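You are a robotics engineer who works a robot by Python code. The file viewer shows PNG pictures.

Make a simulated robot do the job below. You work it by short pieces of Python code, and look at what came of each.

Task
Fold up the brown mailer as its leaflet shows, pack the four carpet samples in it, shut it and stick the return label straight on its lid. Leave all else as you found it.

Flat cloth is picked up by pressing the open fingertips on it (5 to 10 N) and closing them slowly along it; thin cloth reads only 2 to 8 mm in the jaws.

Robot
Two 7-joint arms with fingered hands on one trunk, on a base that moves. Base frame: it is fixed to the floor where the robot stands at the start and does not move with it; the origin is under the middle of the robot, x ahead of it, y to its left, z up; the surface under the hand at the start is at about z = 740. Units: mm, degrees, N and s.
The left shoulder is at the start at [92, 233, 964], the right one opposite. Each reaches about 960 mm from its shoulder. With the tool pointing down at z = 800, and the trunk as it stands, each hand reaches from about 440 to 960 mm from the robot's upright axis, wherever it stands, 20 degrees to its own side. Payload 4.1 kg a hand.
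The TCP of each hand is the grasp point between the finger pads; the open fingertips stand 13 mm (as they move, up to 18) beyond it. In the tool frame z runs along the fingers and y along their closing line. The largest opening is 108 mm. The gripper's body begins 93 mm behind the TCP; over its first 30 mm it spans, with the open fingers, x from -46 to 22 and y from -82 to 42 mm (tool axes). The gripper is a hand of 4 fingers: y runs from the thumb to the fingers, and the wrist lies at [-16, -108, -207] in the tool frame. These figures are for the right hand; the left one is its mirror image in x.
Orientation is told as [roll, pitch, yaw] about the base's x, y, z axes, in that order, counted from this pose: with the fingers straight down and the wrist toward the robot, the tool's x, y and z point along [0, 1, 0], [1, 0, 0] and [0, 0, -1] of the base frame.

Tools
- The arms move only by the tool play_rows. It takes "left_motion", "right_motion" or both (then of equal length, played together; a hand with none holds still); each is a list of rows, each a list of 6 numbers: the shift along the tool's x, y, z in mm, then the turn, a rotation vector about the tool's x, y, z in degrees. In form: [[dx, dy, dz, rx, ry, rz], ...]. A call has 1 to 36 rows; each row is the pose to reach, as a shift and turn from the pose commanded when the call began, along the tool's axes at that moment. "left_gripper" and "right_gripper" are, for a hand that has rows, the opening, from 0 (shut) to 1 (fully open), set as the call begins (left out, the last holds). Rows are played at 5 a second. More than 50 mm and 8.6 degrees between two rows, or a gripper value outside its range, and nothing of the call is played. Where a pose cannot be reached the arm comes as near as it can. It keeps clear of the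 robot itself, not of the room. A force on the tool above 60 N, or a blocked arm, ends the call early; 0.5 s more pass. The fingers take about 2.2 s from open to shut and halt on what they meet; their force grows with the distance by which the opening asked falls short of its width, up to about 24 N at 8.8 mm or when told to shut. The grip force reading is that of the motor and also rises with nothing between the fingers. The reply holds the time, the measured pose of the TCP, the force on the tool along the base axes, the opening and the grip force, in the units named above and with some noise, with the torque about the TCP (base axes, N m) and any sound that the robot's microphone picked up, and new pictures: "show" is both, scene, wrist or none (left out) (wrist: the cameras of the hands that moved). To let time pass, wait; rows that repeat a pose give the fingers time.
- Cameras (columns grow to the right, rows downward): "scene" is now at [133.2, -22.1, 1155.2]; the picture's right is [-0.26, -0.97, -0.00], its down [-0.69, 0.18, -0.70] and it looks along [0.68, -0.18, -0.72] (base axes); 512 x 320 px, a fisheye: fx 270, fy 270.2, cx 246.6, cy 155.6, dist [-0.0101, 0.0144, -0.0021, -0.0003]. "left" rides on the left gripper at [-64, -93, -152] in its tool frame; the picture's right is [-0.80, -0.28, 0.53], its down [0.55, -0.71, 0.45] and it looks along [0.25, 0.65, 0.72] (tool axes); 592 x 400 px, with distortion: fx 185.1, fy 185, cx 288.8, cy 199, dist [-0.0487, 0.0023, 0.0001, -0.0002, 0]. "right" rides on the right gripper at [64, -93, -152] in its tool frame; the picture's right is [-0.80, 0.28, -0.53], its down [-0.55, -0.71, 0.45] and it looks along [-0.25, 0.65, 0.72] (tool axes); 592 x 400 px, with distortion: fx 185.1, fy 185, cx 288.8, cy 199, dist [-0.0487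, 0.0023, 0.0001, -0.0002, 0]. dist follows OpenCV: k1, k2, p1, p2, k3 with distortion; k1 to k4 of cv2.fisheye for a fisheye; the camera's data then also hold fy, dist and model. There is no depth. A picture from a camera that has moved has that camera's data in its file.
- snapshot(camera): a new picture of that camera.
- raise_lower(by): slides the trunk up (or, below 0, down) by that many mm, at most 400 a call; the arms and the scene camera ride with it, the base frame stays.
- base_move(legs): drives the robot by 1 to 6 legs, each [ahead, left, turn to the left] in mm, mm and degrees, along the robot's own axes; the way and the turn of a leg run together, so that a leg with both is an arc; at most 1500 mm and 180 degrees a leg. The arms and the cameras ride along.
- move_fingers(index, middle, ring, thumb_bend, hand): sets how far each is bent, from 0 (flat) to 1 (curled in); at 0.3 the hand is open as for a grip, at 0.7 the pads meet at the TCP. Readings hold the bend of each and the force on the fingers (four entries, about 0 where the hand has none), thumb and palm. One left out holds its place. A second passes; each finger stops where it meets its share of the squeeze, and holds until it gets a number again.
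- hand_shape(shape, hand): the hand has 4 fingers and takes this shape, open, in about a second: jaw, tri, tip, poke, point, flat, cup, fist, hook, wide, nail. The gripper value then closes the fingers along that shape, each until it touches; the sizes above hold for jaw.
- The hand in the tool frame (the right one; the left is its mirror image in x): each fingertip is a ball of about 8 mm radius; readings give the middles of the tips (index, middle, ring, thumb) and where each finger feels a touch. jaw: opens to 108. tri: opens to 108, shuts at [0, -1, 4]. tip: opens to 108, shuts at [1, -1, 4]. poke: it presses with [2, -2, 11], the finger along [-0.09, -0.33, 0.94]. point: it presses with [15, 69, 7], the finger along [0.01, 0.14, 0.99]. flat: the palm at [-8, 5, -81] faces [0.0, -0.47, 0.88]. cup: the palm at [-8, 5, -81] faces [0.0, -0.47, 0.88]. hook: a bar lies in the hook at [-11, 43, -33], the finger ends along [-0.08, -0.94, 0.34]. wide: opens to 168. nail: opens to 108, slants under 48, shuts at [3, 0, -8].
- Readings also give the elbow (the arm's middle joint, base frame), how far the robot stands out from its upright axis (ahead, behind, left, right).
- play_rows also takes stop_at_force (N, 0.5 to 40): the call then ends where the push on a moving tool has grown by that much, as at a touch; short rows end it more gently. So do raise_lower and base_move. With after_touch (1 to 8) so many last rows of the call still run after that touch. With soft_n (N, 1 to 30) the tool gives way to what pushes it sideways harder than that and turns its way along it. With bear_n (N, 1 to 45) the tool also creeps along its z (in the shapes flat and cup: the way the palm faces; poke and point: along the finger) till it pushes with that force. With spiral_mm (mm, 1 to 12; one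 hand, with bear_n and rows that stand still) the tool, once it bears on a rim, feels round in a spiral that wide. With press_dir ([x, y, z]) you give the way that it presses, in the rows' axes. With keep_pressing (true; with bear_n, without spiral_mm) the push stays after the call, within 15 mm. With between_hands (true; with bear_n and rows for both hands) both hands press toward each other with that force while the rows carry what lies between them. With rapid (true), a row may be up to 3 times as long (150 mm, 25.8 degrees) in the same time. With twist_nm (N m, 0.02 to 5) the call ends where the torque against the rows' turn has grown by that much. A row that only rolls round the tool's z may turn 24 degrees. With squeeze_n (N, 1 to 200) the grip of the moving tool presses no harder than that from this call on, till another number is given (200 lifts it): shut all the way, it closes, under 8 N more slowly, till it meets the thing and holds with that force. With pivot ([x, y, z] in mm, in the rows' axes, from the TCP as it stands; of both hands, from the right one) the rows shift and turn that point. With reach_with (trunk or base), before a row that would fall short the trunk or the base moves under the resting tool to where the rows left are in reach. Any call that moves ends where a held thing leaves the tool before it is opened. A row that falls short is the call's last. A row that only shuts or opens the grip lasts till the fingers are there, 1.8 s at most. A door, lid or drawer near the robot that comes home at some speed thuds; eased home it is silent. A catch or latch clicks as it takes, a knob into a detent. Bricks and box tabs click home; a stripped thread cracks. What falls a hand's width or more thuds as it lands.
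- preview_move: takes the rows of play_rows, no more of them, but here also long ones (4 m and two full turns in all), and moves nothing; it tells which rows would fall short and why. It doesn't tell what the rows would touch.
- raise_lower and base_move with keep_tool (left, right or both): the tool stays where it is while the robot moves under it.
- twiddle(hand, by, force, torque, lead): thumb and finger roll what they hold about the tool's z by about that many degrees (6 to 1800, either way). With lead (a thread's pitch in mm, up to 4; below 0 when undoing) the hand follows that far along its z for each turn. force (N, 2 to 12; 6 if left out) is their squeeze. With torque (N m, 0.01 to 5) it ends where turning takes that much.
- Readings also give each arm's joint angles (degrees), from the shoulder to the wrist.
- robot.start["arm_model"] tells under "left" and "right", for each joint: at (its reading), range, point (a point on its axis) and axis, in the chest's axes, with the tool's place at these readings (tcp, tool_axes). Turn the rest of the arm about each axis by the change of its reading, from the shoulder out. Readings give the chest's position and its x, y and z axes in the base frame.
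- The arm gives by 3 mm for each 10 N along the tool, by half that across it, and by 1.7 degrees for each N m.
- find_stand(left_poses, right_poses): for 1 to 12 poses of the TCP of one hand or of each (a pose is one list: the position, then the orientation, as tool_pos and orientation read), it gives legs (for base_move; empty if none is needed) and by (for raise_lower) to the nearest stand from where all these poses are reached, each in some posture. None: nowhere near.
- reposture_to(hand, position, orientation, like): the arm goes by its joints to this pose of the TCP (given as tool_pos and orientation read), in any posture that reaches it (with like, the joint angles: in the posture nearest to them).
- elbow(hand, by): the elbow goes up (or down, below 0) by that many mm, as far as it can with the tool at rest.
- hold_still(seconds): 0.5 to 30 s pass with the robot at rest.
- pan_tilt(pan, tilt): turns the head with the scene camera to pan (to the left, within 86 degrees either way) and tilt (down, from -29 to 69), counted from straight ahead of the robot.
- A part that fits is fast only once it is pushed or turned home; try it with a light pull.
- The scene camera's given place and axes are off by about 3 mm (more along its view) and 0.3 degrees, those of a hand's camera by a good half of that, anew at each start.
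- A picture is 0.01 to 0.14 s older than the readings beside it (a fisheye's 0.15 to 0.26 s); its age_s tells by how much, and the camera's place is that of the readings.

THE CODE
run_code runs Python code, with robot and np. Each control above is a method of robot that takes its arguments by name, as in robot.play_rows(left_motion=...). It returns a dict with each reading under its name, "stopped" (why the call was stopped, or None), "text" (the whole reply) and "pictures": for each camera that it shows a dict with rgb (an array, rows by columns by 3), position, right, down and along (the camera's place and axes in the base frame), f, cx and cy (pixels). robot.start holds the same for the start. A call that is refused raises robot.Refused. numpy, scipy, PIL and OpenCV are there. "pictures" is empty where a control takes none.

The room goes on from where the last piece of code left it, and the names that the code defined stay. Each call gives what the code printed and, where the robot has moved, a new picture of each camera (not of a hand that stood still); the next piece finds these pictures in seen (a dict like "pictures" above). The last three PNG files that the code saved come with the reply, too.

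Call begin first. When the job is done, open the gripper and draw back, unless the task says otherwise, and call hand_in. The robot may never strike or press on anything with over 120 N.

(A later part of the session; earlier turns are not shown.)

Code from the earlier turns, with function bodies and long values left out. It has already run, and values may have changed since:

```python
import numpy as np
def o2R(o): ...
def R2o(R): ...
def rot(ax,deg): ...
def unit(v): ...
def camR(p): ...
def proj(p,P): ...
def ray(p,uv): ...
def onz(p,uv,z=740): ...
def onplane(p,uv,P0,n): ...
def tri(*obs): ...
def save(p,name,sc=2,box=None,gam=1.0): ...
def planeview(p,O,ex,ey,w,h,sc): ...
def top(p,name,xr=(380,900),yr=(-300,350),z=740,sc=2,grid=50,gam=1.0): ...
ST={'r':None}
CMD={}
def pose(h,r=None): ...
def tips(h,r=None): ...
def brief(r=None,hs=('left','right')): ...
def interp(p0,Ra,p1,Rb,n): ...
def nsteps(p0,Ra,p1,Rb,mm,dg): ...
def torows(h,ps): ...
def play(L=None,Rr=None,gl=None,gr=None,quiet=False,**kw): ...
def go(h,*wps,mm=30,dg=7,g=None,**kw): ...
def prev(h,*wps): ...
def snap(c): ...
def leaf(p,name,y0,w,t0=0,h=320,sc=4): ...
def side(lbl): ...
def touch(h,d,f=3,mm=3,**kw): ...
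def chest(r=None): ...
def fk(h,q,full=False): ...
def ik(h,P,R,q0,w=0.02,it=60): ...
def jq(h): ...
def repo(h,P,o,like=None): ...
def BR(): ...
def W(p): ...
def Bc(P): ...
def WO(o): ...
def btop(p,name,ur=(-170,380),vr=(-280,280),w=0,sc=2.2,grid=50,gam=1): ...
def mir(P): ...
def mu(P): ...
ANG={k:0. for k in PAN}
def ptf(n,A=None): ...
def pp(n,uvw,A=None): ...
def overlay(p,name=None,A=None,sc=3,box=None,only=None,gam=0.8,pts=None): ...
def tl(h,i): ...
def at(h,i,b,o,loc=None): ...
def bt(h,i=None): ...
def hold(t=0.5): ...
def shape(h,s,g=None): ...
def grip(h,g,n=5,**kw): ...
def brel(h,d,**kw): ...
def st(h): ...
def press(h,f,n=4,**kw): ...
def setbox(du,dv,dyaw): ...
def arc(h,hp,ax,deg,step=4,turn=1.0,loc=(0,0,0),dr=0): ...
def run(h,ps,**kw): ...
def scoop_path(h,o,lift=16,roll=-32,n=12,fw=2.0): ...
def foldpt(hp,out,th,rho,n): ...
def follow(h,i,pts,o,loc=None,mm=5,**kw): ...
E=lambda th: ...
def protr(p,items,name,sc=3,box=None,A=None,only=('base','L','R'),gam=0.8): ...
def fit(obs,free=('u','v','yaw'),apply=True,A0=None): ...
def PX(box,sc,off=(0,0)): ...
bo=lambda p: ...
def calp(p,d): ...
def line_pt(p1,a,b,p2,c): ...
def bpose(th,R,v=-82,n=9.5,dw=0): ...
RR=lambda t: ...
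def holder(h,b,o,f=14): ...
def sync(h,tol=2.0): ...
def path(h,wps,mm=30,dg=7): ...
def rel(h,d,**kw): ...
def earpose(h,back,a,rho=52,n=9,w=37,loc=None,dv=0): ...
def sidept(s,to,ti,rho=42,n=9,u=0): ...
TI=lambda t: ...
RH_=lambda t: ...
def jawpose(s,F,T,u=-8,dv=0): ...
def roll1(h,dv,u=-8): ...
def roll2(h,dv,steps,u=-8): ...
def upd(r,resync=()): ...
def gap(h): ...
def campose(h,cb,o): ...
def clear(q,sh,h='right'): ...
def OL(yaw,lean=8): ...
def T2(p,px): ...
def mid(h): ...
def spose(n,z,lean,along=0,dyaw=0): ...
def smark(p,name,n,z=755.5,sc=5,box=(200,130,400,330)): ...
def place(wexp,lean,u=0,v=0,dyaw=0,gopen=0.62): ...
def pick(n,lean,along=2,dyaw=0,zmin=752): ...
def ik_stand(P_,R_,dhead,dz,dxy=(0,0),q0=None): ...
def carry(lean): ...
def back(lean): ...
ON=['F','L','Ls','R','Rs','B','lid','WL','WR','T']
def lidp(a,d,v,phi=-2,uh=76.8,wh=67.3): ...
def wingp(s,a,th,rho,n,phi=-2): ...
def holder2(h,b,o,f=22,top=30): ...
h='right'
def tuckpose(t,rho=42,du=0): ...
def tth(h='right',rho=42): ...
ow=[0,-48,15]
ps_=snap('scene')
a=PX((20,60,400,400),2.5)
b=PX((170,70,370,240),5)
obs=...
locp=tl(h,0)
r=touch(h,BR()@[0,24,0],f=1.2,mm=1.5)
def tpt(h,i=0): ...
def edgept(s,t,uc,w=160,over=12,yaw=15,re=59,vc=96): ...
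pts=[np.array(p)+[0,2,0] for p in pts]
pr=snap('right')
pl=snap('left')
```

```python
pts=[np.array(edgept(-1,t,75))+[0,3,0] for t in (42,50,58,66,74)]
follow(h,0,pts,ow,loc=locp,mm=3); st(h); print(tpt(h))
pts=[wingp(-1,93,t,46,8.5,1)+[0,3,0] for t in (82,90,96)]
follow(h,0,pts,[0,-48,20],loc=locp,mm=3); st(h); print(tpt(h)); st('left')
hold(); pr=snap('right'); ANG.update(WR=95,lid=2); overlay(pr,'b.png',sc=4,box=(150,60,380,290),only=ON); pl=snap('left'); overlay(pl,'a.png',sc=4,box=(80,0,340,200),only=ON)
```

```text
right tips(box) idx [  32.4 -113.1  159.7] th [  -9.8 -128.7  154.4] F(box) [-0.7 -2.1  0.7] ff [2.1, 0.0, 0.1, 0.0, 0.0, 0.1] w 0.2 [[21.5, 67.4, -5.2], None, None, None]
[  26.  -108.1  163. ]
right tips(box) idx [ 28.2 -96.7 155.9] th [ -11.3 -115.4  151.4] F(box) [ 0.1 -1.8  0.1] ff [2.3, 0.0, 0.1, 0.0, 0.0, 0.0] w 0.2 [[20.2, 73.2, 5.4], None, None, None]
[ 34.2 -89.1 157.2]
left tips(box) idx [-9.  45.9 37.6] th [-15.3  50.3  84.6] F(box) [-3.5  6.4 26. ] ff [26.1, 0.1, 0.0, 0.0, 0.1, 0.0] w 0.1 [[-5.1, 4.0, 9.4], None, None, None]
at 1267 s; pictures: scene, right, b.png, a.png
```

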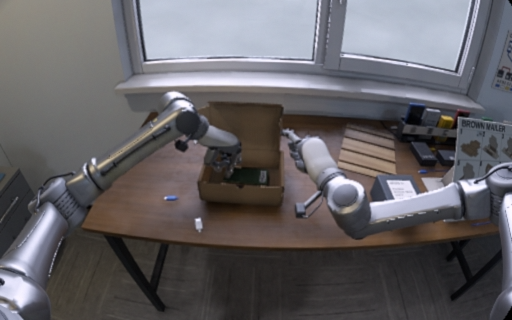

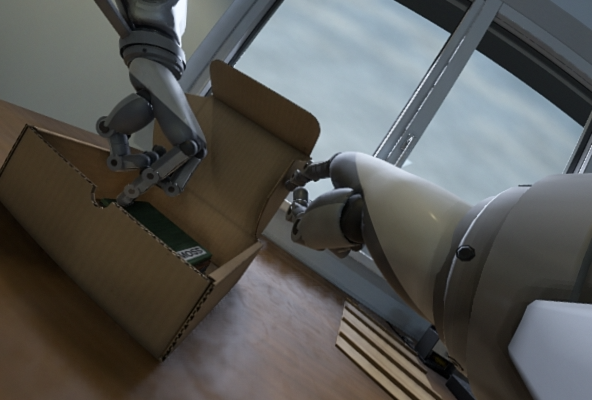

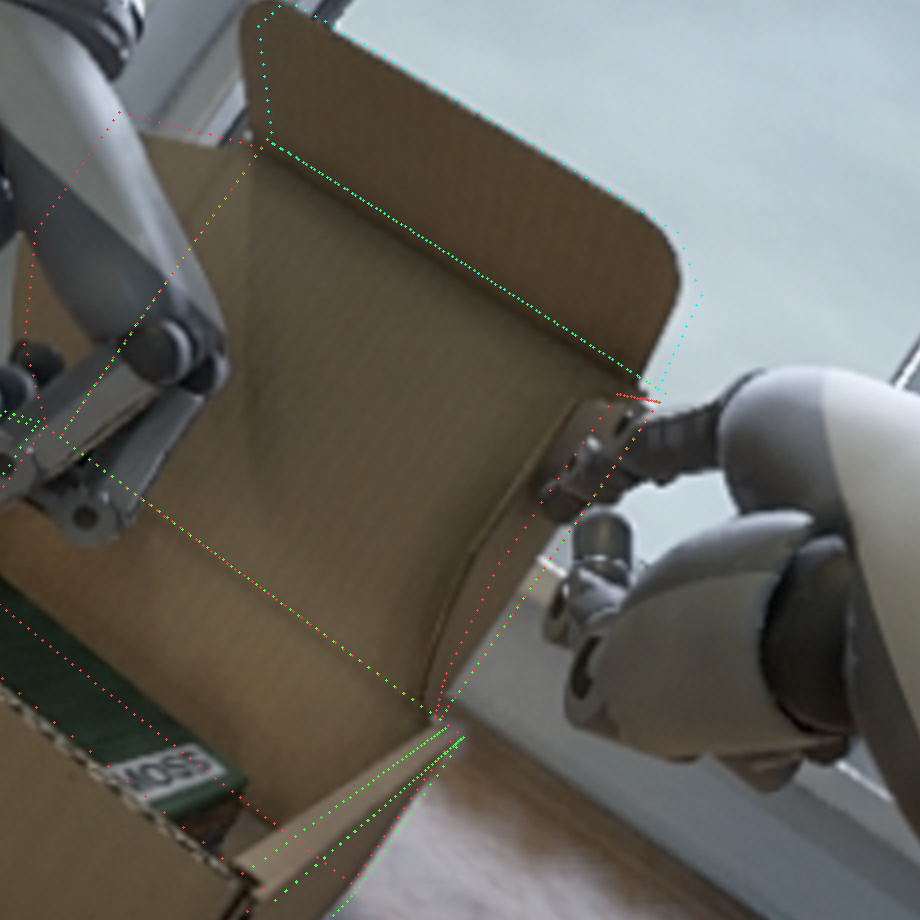

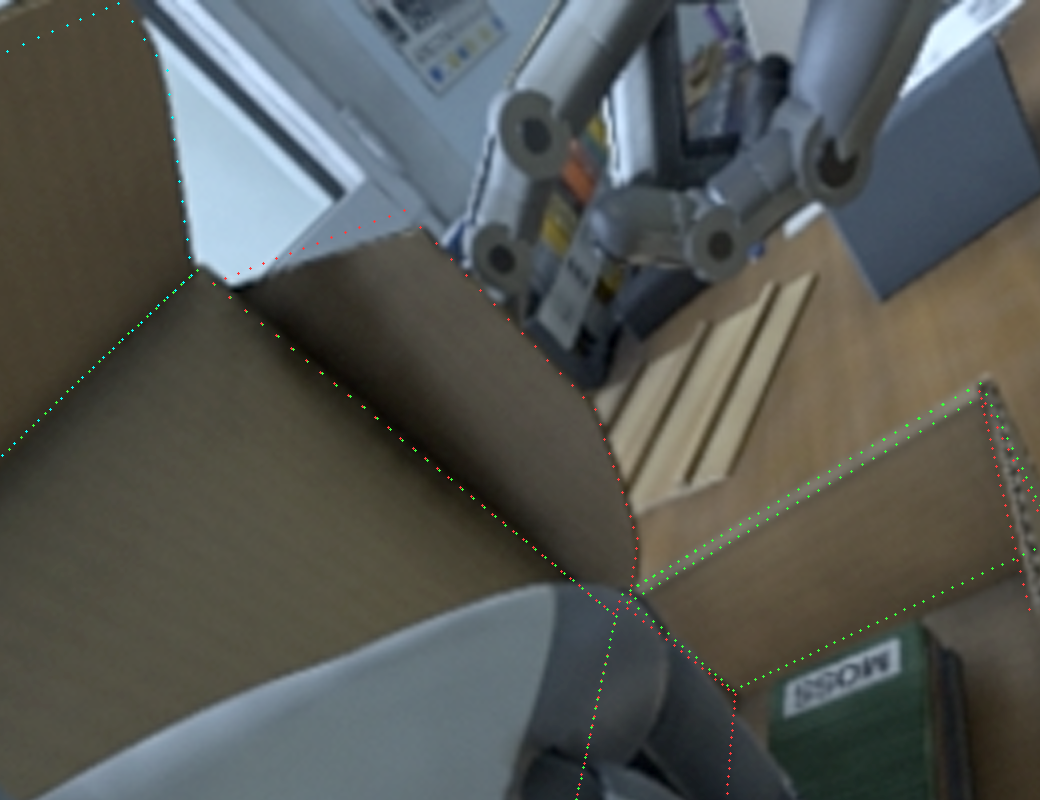

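```python
follow(h,0,[wingp(-1,93,80,46,9,0),wingp(-1,93,60,50,10,0),[30,-160,160],[-20,-180,170]],ow,loc=locp,mm=5)
CMD['left']=pose('left'); rel('left',[0,0,16],mm=4,quiet=True)
go('left',at('left',0,[-30,40,105],[0,0,-70]),mm=10,quiet=True)
go('left',at('left',0,[-50,170,135],[0,-10,-55]),mm=15,quiet=True)
go(h,(W([-70,-150,150]),WO([0,-15,40])),mm=15,quiet=True); shape(h,'poke')
hold(); pl=snap('left'); pr=snap('right'); ANG.update(WR=66,lid=0)
overlay(pr,'a.png',sc=3,box=(100,20,420,340),only=ON); overlay(pl,'b.png',sc=3,box=(150,20,470,340),only=ON)
```

```text
at 1283 s; pictures: scene, right, left, a.png, b.png
```

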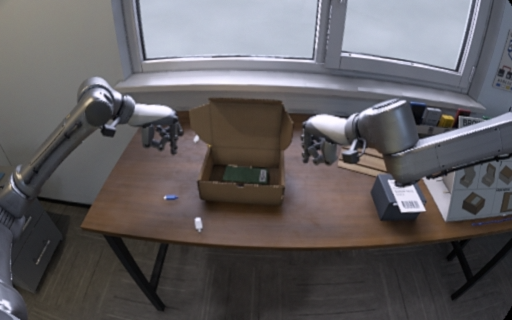

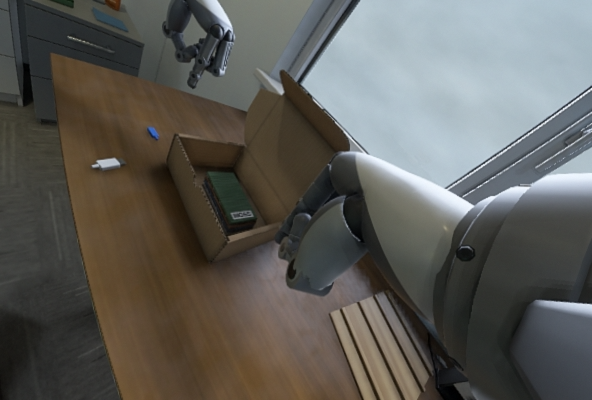

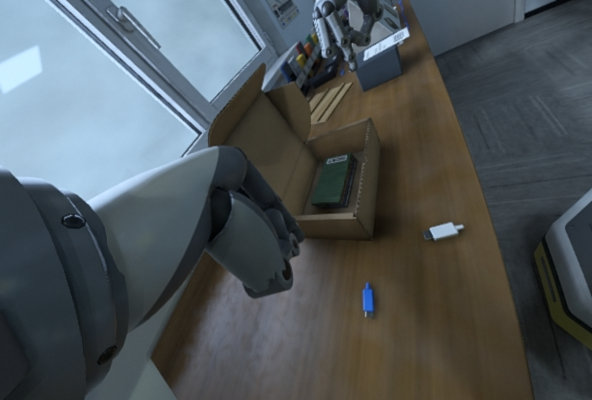

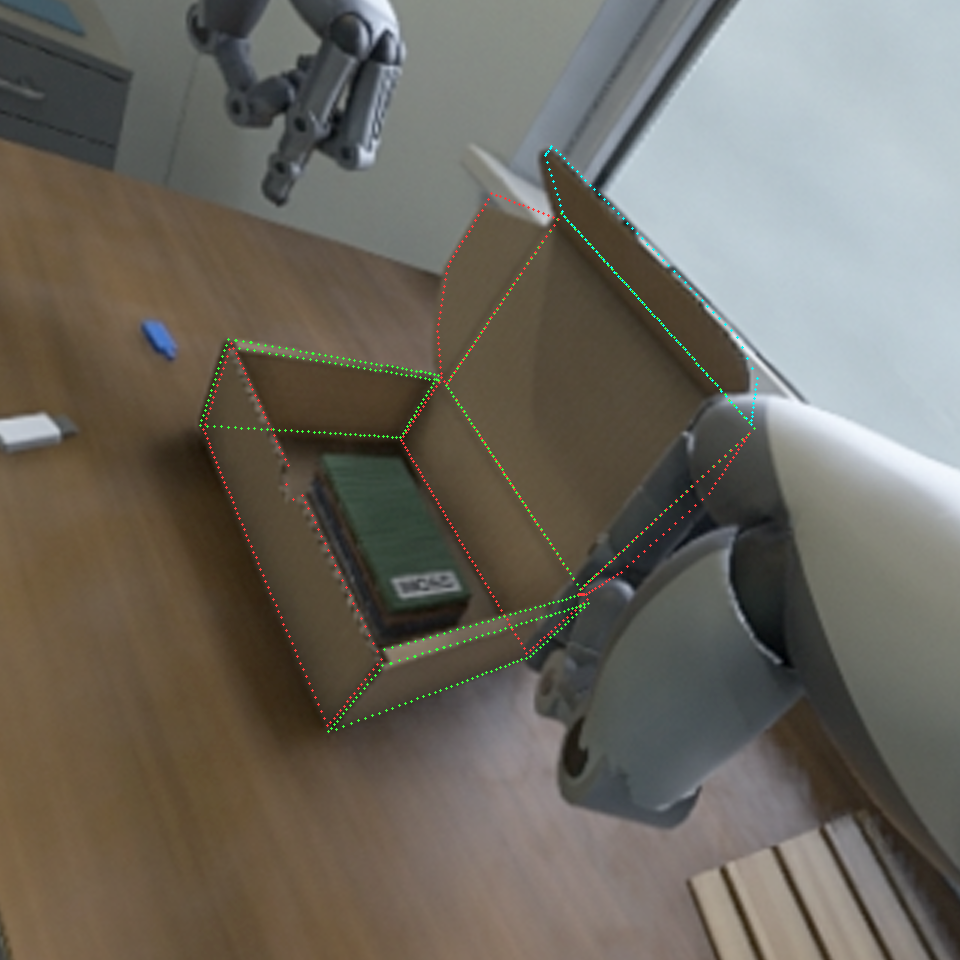

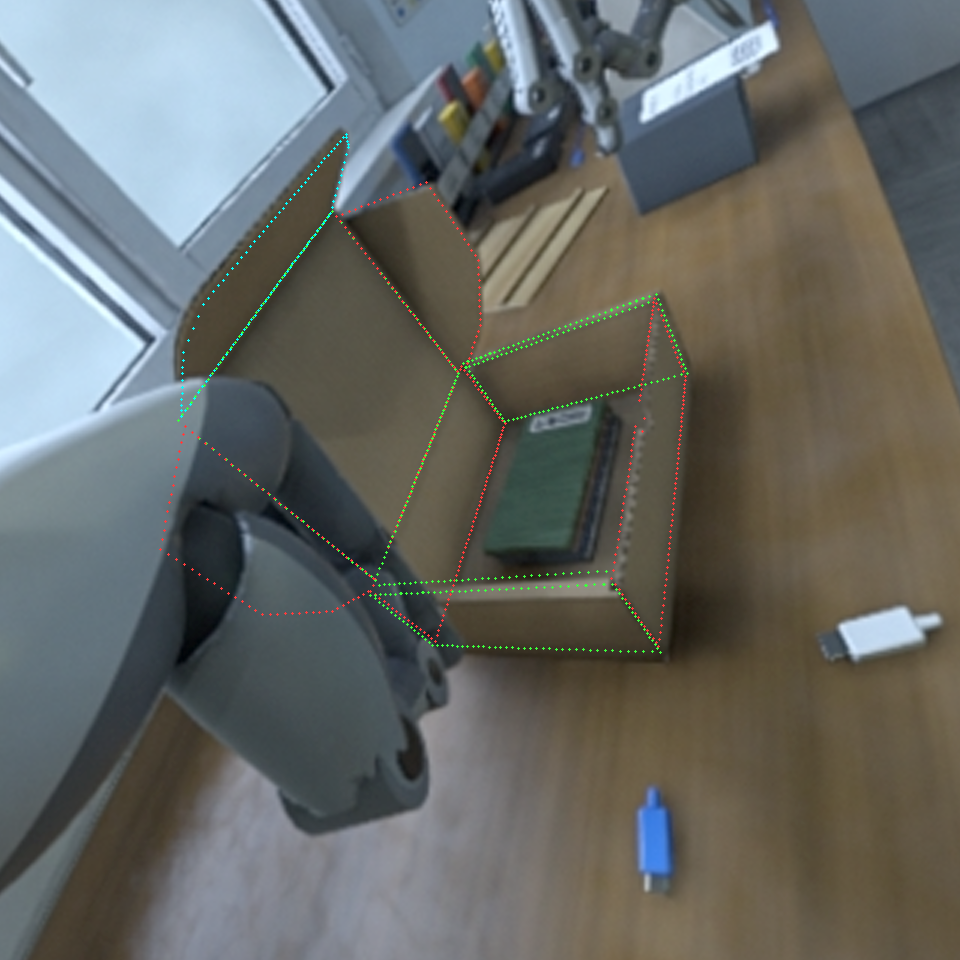

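```python
setbox(-1,2,0)
holder2('right',[-10,-25],[0,0,55])
h='left'; ow=[0,-48,-15]
go(h,(W([-60,215,150]),WO([0,-35,-25])),mm=15,quiet=True); shape(h,'point')
go(h,at(h,0,[40,195,160],ow),mm=15,quiet=True); print(jq(h),ST['r']['left_elbow']); locp=tl(h,0)
r=follow(h,0,[[88,180,160]],ow,loc=locp,mm=8,stop_at_force=2); st(h)
r=touch(h,BR()@[0,-26,0],f=1.2,mm=1.5); st(h); print(tpt(h))
pl=snap('left'); overlay(pl,'b.png',sc=4,box=(210,60,440,290),only=ON)
```

```text
{'O': array([582.8, 125.7, 743. ]), 'yaw': np.float64(-0.7581096602033153)}
t=1290.3 STOP:stopped in row 4 (right hand): the force on the tool changed by as much as was asked; the commanded pose now lies on the row's line, as far along as the tool got
  right [575.5, 96.9, 786.6] [0.2, 0.1, 54.0] F [0.4, -0.1, 0.2] w 0.2 g 0.1 ff [0.0, 0.0, 0.0, 0.1, 0.0, 0.0]
   > right joints allow a turn about the tool's z of: [160.0, -80.0]
   > stops so far: 5
   > stopped in row 4 (right hand): the force on the tool changed by as much as was asked; the commanded pose now lies on the row's line, as far along as the tool got
right tips(box) idx [-11.5 -32.6  37.2] th [-15.6 -33.4  84.5] F(box) [ 0.6  1.9 19.8] ff [19.2, 0.0, 0.1, 0.0, 0.0, 0.1] w 0.2 [[6.0, 1.6, 9.3], None, None, None]
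[ 13.2  31.8  -9.5 118.5  16.1 -37.9  20.2] [85.5, 499.3, 737.4]
left tips(box) idx [ 87.2 179.9 159.7] th [ 45.  195.5 153.4] F(box) [ 0.7 -0.6 -0.9] ff [0.0, 0.0, 0.0, 0.0, 0.0, 0.1] w 103.5 
t=1303.8 STOP:stopped in row 15 (left hand): the force on the tool changed by as much as was asked; the commanded pose now lies on the row's line, as far along as the tool got
  left [633.8, 312.5, 853.2] [-0.3, -48.1, -15.8] F [0.0, 1.7, 0.1] w 103.5 g 0.2 ff [1.3, 0.0, 0.0, 0.1, 0.1, 0.0]
   > left_touch: [[-21.4, 65.8, -9.5], -, -, -]
   > right_touch: [[5.5, 1.3, 9.1], -, -, -]
   > left joints allow a turn about the tool's z of: [50.0, -50.0]
   > stops so far: 5
   > stopped in row 15 (left hand): the force on the tool changed by as much as was asked; the commanded pose now lies on the row's line, as far along as the tool got
left tips(box) idx [ 87.8 162.8 160. ] th [ 46.8 177.1 154.8] F(box) [-0.   1.7  0.1] ff [1.3, 0.0, 0.0, 0.1, 0.1, 0.0] w 103.5 [[-21.4, 65.8, -9.5], None, None, None]
[ 78.6 157.3 165.6]
at 1304 s; pictures: scene, right, left, b.png
```

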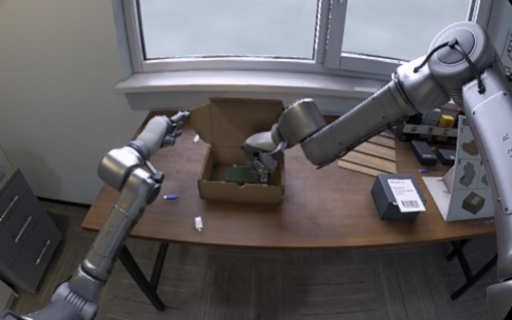

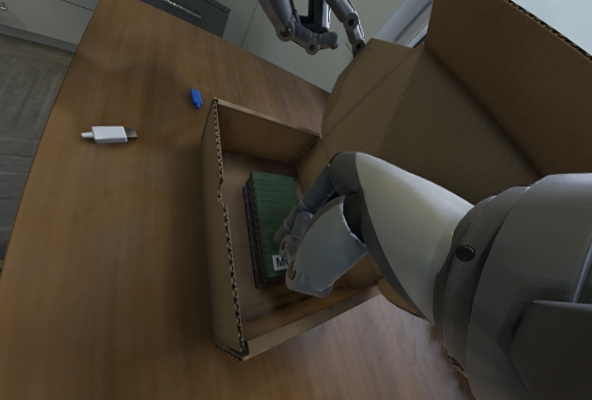

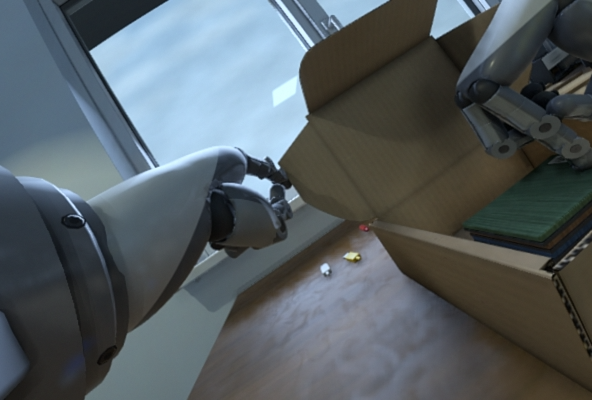

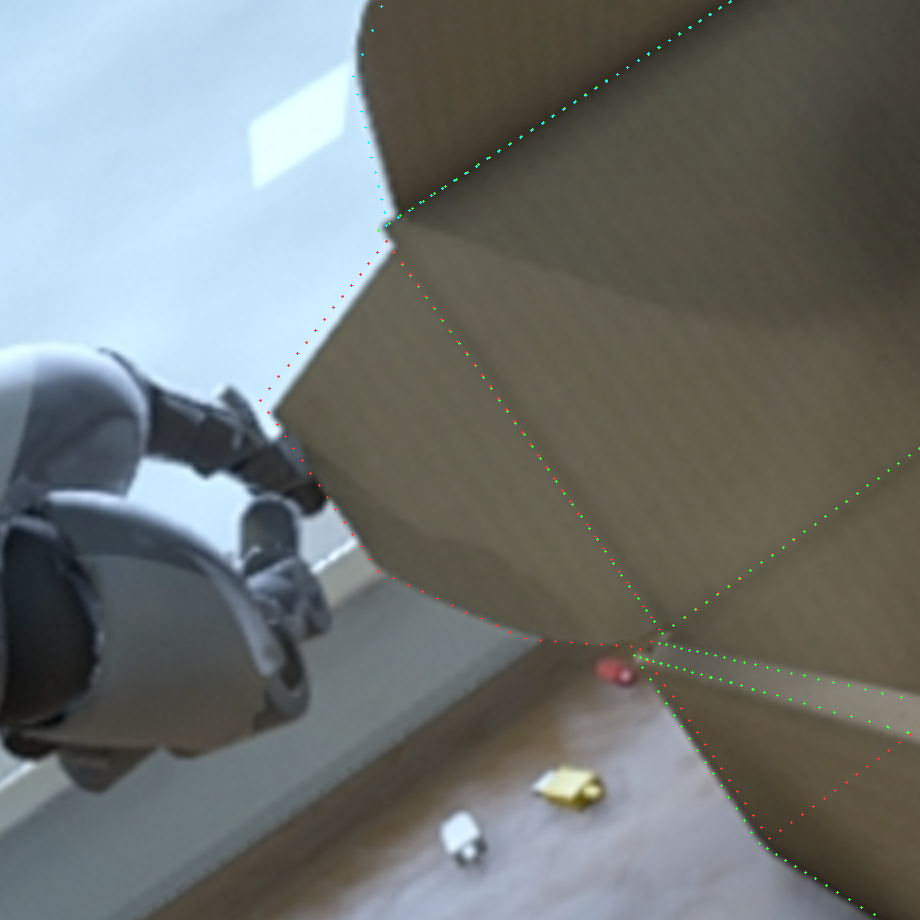

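```python
follow(h,0,[[88,167,160],[92,165,160]],ow,loc=locp,mm=3)
pts=[np.array(edgept(1,t,81+du))+[0,-1,0] for t,du in ((6,0),(10,-2),(16,-5),(22,-7),(28,-8),(34,-8))]
for p in (pts[:3],pts[3:]):
    follow(h,0,p,ow,loc=locp,mm=2); st(h); print(tpt(h))
pts=[np.array(edgept(1,t,75))+[0,-2,0] for t in (42,50,58,66,74)]
follow(h,0,pts,ow,loc=locp,mm=3); st(h); print(tpt(h))
pts=[wingp(1,93,t,46,8.5,1)+[0,-2,0] for t in (82,90,95)]
follow(h,0,pts,[0,-48,-20],loc=locp,mm=3); st(h); print(tpt(h)); st('right'); print(jq(h),ST['r']['left_elbow'])
hold(); pl=snap('left'); ANG.update(WL=97,lid=2); overlay(pl,'b.png',sc=4,box=(210,60,440,290),only=ON)
```

```text
left tips(box) idx [ 72.3 159.3 158.3] th [ 30.5 174.8 154.1] F(box) [ 1.4  4.4 -0.9] ff [4.9, 0.0, 0.1, 0.0, 0.1, 0.0] w 103.5 [[-21.0, 65.5, -11.2], None, None, None]
[ 61.2 156.  165.7]
left tips(box) idx [ 54.6 149.1 160.6] th [ 13.1 165.7 155.3] F(box) [ 1.3  2.4 -0.8] ff [3.3, 0.0, 0.0, 0.1, 0.0, 0.1] w 0.0 [[-21.1, 66.6, -11.7], None, None, None]
[ 44.1 146.6 168. ]
left tips(box) idx [ 30.9 113.8 160.6] th [-10.2 130.1 155.7] F(box) [-0.   2.1  0. ] ff [1.9, 0.0, 0.1, 0.0, 0.0, 0.1] w 103.7 [[-20.8, 66.6, -3.5], None, None, None]
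[ 26.6 109.7 163. ]
left tips(box) idx [ 27.2 101.1 159.7] th [-12.8 120.2 154.7] F(box) [ 0.9  2.4 -1. ] ff [1.9, 0.0, 0.0, 0.0, 0.0, 0.0] w 0.1 [[-20.1, 72.6, 5.8], None, None, None]
[ 32.7  93.7 160.3]
right tips(box) idx [-10.8 -31.5  38. ] th [-16.9 -34.1  84.4] F(box) [-2.5 -2.  24.5] ff [24.9, 0.0, 0.0, 0.0, 0.2, 0.0] w 0.2 [[4.6, 2.9, 8.7], None, None, None]
[ 16.2  24.9 -16.  121.4  10.2 -43.   20.4] [106.8, 450.3, 724.9]
at 1317 s; pictures: scene, left, b.png
```

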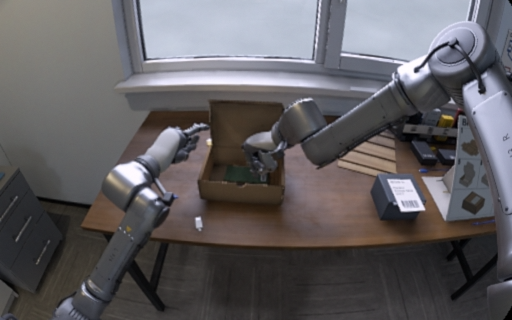

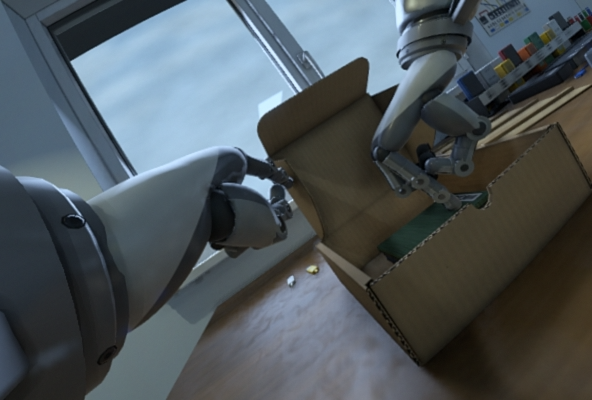

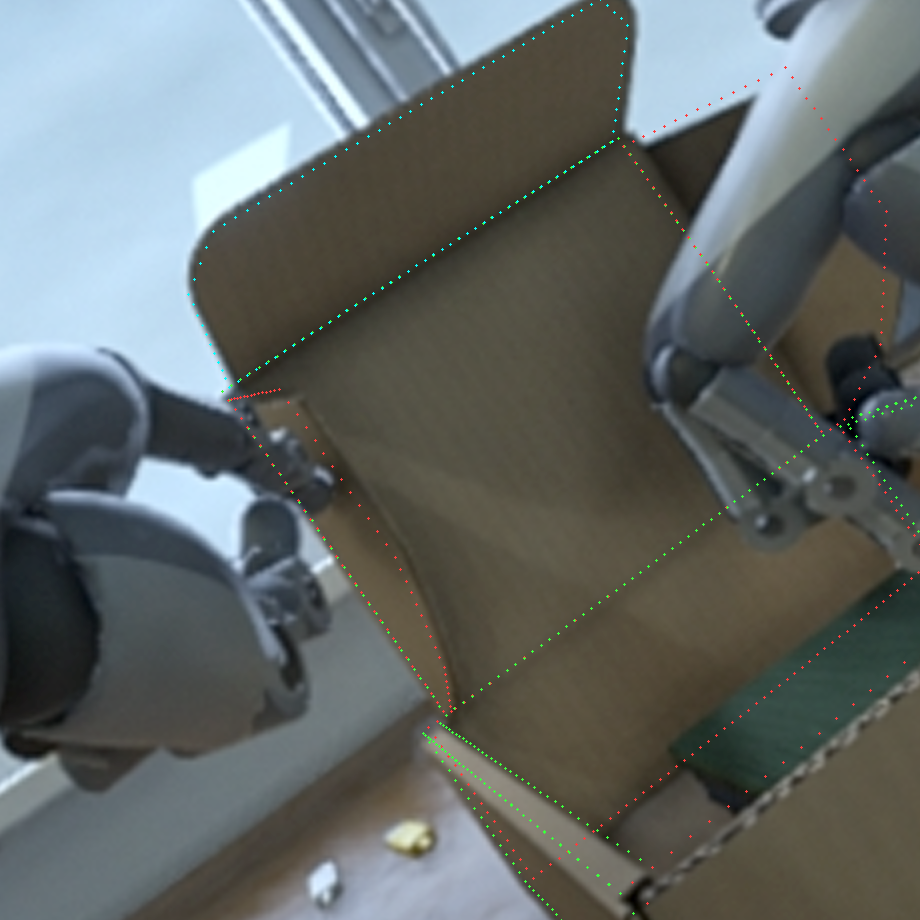

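```python
follow(h,0,[wingp(1,93,80,46,9,0),wingp(1,93,60,50,10,0),[30,165,165]],ow,loc=locp,mm=5)
CMD['right']=pose('right'); rel('right',[0,0,16],mm=4,quiet=True)
go('right',at('right',0,[-32,-28,105],[0,0,55]),mm=10,quiet=True)
go('right',at('right',0,[-75,-130,140],[0,-5,50]),at('right',0,[-50,-235,160],[0,-20,70]),mm=15,quiet=True); shape('right','point')
oL=[0,-28,-80]; oR=[0,-28,80]
go('right',at('right',0,[0,-175,172],oR),at('right',0,[38,-150,172],oR),mm=15,quiet=True)
go('left',at('left',0,[30,175,172],[0,-38,-50]),at('left',0,[38,150,172],oL),mm=15,quiet=True)
print(jq('left'),ST['r']['left_elbow'],jq('right'),ST['r']['right_elbow'])
hold(); pl=snap('left'); pr=snap('right'); ps_=snap('scene'); ANG.update(WL=66,WR=66,lid=0)
overlay(pr,'a.png',sc=3,box=(100,40,420,340),only=ON); overlay(pl,'b.png',sc=3,box=(170,40,490,340),only=ON); overlay(ps_,'c.png',sc=5,box=(150,70,350,240),only=ON)
```

```text
[ 55.9  51.2 -23.6  66.5 119.2 -80.4 -62. ] [267.2, 545.5, 969.3] [  95.7   55.9 -124.6   75.2   27.7   50.    62. ] [298.5, -369.8, 1152.5]
at 1335 s; pictures: scene, right, left, a.png, b.png, c.png
```

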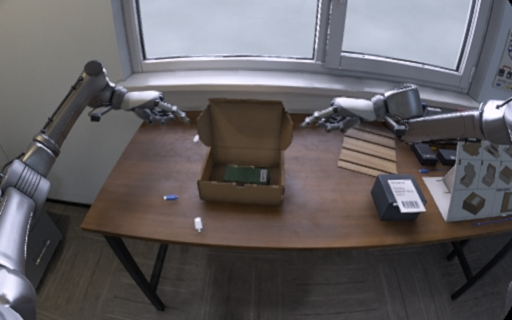

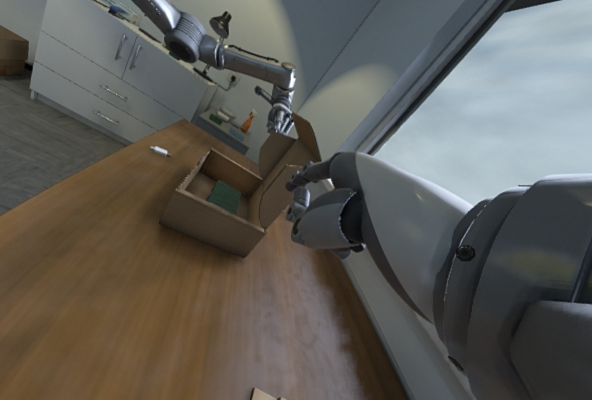

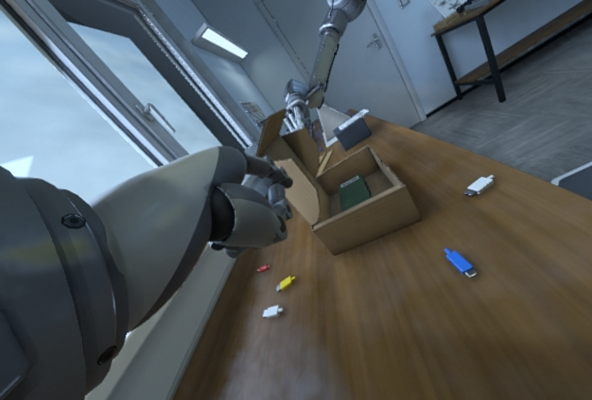

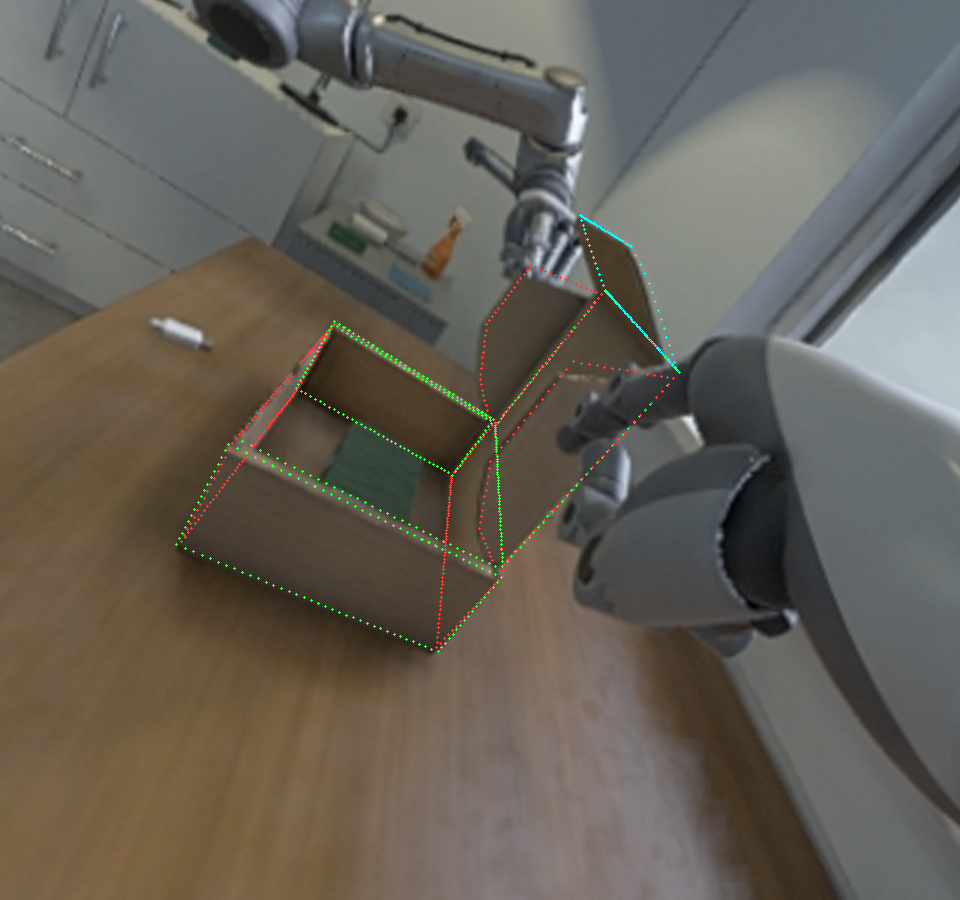

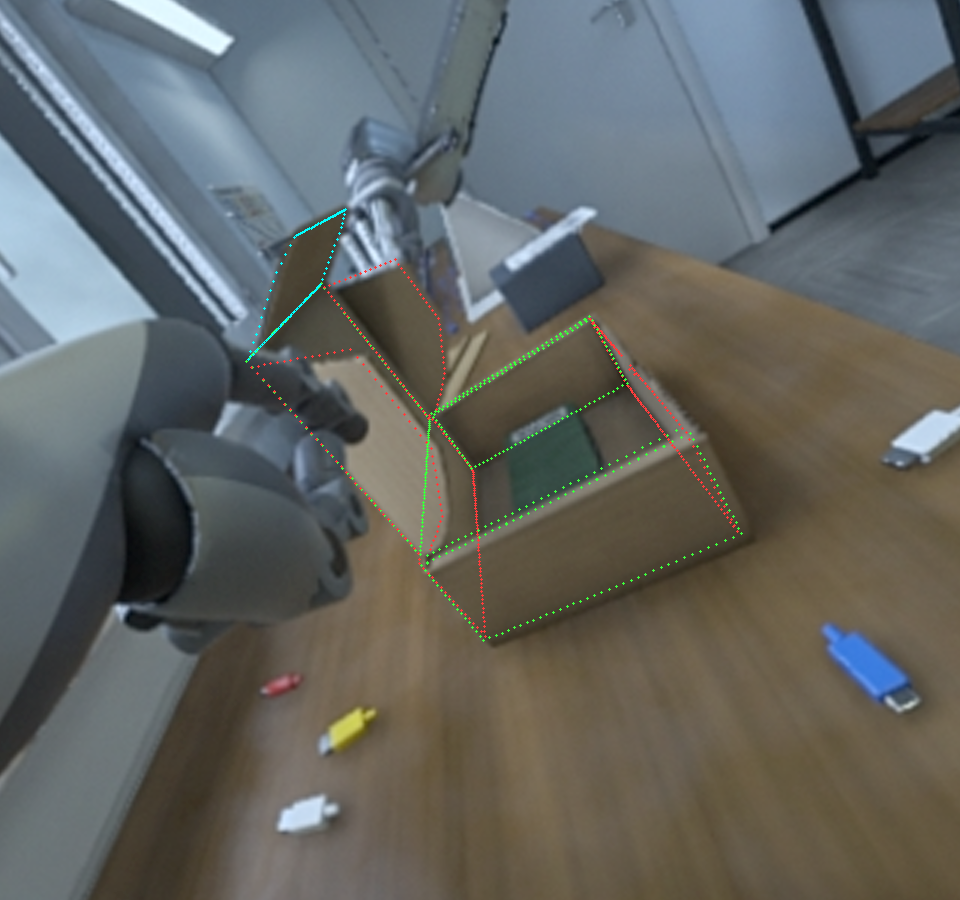

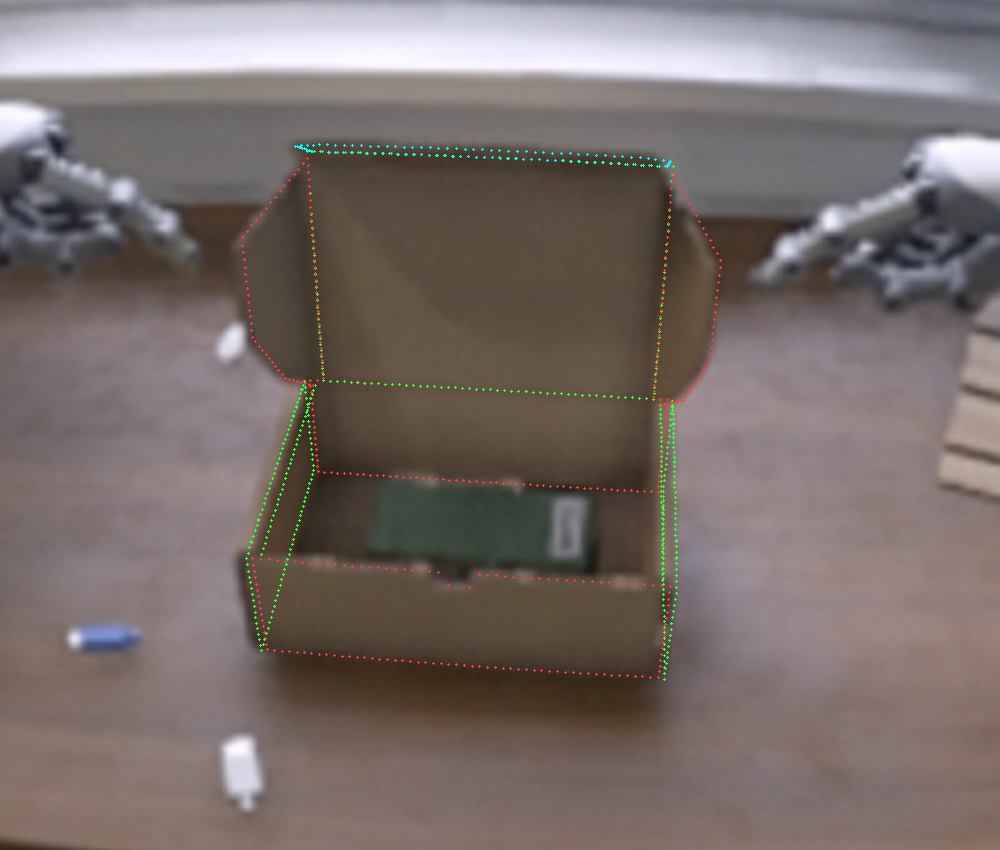

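```python
LOC={k:tl(k,0) for k in('left','right')}
def both(ptsL,ptsR,oL_,oR_,mm=4,**kw):
    L=[];Rr=[]; cl=CMD['left'];cr=CMD['right']
    for a_,b_ in zip(ptsL,ptsR):
        wl=at('left',0,a_,oL_,LOC['left']); wr=at('right',0,b_,oR_,LOC['right'])
        n=max(nsteps(*cl,*wl,mm,5),nsteps(*cr,*wr,mm,5)); L+=interp(*cl,*wl,n); Rr+=interp(*cr,*wr,n); cl,cr=wl,wr
    kw.setdefault('quiet',True); return play(L=L,Rr=Rr,**kw)
def wp2(phis,v=101.5,a_=105,d=38):
    return [lidp(a_,d,v,f) for f in phis],[lidp(a_,d,-v,f) for f in phis]
both([lidp(105,38,125,-2),lidp(105,38,101.5,-2)],[lidp(105,38,-125,-2),lidp(105,38,-101.5,-2)],oL,oR,mm=3); st('left'); st('right')
both(*wp2([3,8,13,18,25],a_=104),oL,oR,mm=3); st('left'); st('right')
hold(); pl=snap('left'); pr=snap('right'); ps_=snap('scene'); ANG.update(WL=92,WR=92,lid=27)
overlay(pr,'a.png',sc=3.5,box=(100,80,380,330),only=ON); overlay(pl,'b.png',sc=3.5,box=(210,80,490,330),only=ON); overlay(ps_,'c.png',sc=5,box=(150,70,350,240),only=ON)
```

```text
left tips(box) idx [ 42.7 106.7 172. ] th [ 39.4 150.3 182.4] F(box) [0.3 2.5 0.5] ff [1.8, 0.0, 0.0, 0.0, 0.0, 0.0] w 0.2 [[-12.0, 74.7, 6.4], None, None, None]
right tips(box) idx [  46.3 -101.5  175.2] th [  41.2 -145.2  186.4] F(box) [-0.4 -2.4 -1.2] ff [2.1, 0.1, 0.0, 0.0, 0.0, 0.0] w 103.6 [[10.9, 73.0, 6.1], None, None, None]
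left tips(box) idx [ -3.  107.5 145.9] th [ -5.1 150.6 156.1] F(box) [-0.6  0.6 -0.5] ff [0.1, 0.1, 0.0, 0.1, 0.0, 0.0] w 103.7 
right tips(box) idx [   0.8 -101.1  146.2] th [  -2.5 -145.1  157.4] F(box) [-0.1 -0.3 -0.2] ff [0.0, 0.0, 0.0, 0.0, 0.0, 0.0] w 0.4
at 1345 s; pictures: scene, right, left, a.png, b.png, c.png
```

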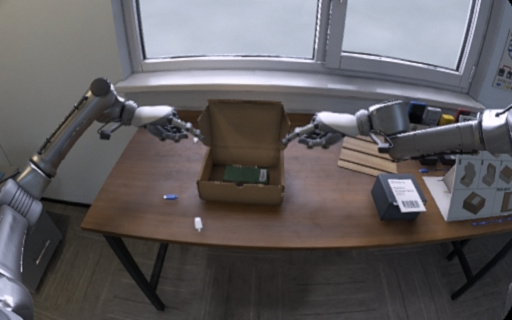

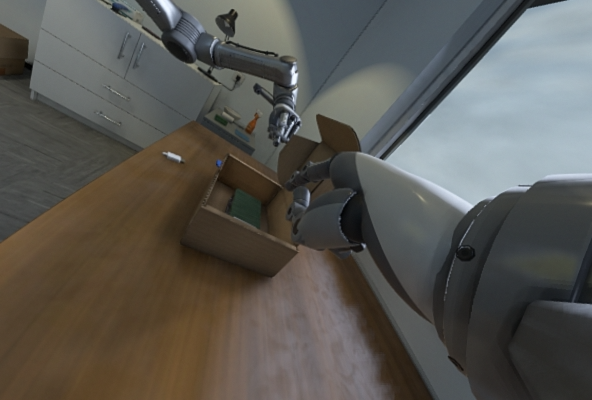

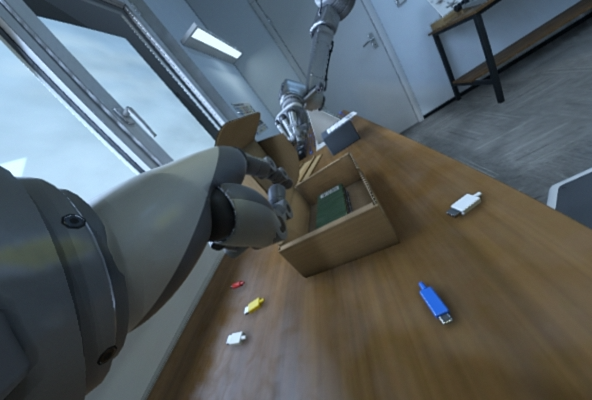

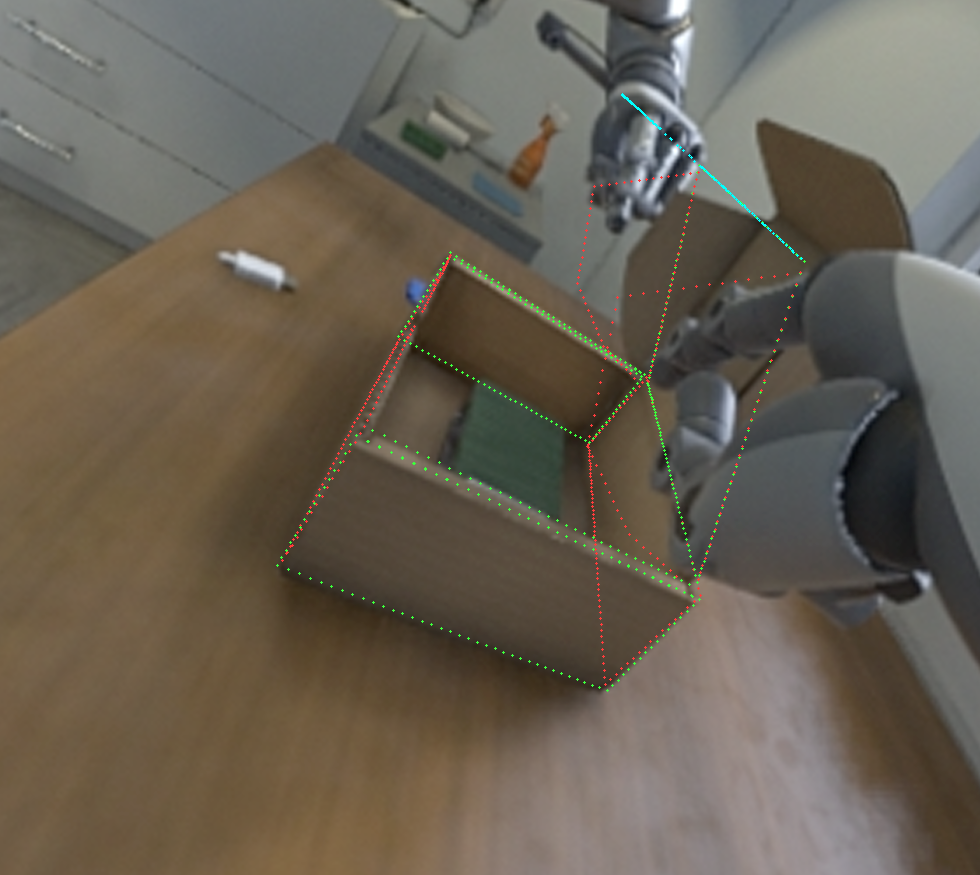

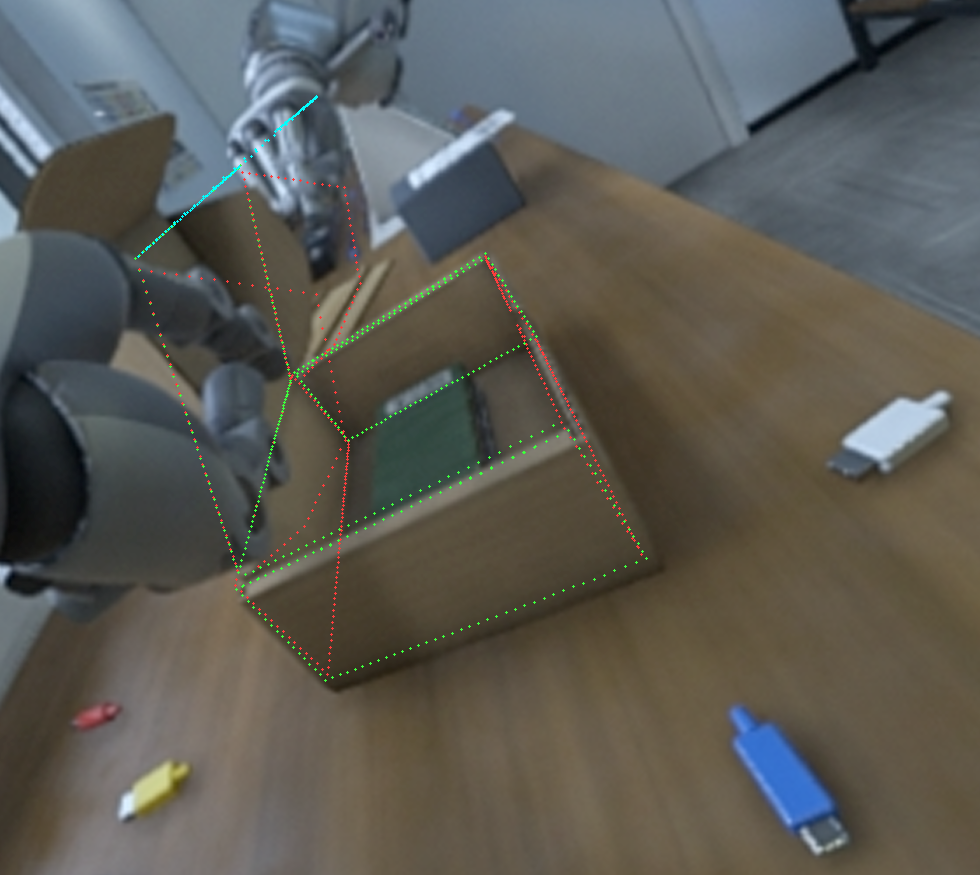

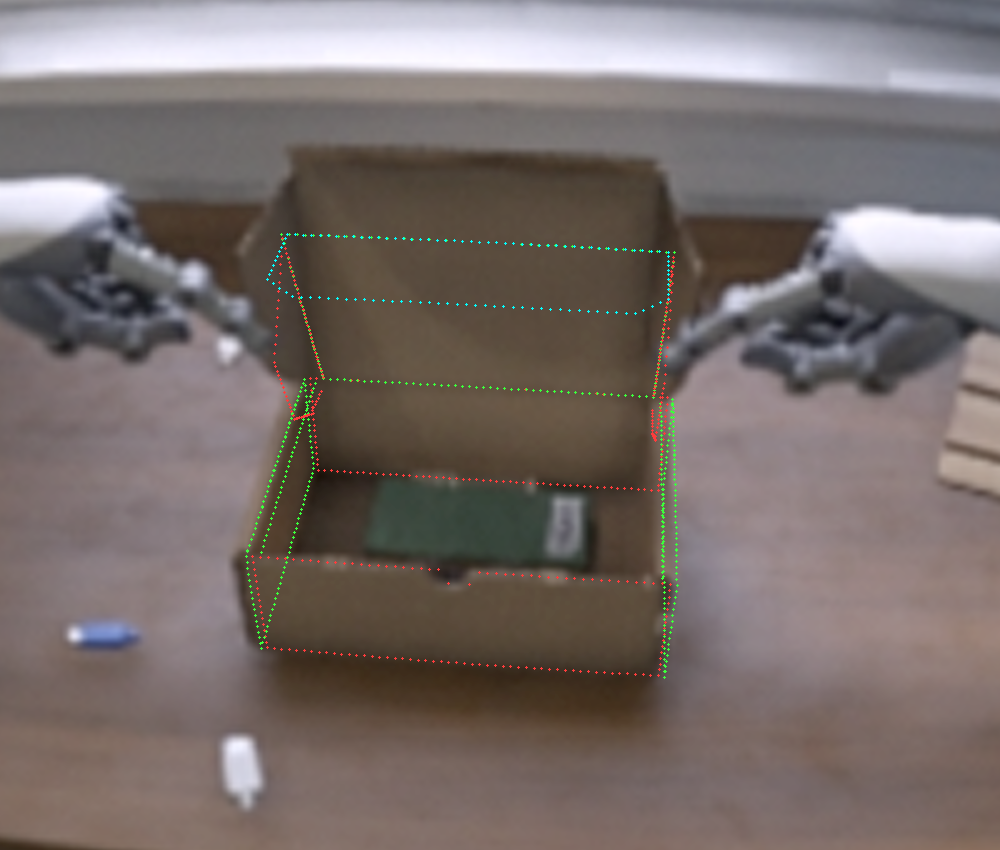

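```python
both([[-10,150,150],[-30,190,200]],[[-10,-150,150],[-30,-190,200]],oL,oR,mm=12)
L=path('left',[(W([-20,190,240]),WO([0,-5,-50]))],20,6); Rr=path('right',[(W([-20,-190,240]),WO([0,-5,50]))],20,6)
play(L=L,Rr=Rr); print(jq('left'),ST['r']['left_elbow'],jq('right'),ST['r']['right_elbow'])
shape('left','jaw',0.54); shape('right','jaw',0.54); print(tl('left',slice(None)),tl('right',slice(None)))
hold(); pl=snap('left'); pr=snap('right'); ps_=snap('scene'); ANG.update(WL=68,WR=70,lid=0)
overlay(pr,'a.png',sc=3,box=(100,40,420,340),only=ON); overlay(pl,'b.png',sc=3,box=(170,40,490,340),only=ON); overlay(ps_,'c.png',sc=5,box=(150,70,350,240),only=ON)
```

```text
t=1350.2 
  left [566.7, 314.7, 982.9] [-0.2, -5.4, -50.9] F [-0.1, -0.2, 0.3] w 103.7 g 0.0 ff [0.0, 0.1, 0.0, 0.0, 0.1, 0.0]
  right [559.8, -64.0, 983.0] [-0.1, -5.1, 49.6] F [-1.1, 0.4, 0.5] w 0.4 g 0.0 ff [0.0, 0.0, 0.1, 0.0, 0.1, 0.1]
   > left joints allow a turn about the tool's z of: [160.0, -200.0]
   > right joints allow a turn about the tool's z of: [10.0, -340.0]
   > stops so far: 5
[ 64.4  68.7 -38.2 106.   94.4 -68.3   0.2] [226.0, 606.2, 1059.9] [ 131.1   57.4 -145.9  100.3    6.2   18.8  114.6] [222.0, -332.2, 1324.1]
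[[ -9.7  36.4   3.8]
 [ 10.   36.3   4.3]
 [ 26.7  37.7   0.2]
 [  4.3 -36.9   2.6]] [[  7.9  36.    3.8]
 [-10.1  36.6   4.2]
 [-27.2  36.9  -0.7]
 [ -4.3 -37.    2.7]]
at 1357 s; pictures: scene, right, left, a.png, b.png, c.png
```

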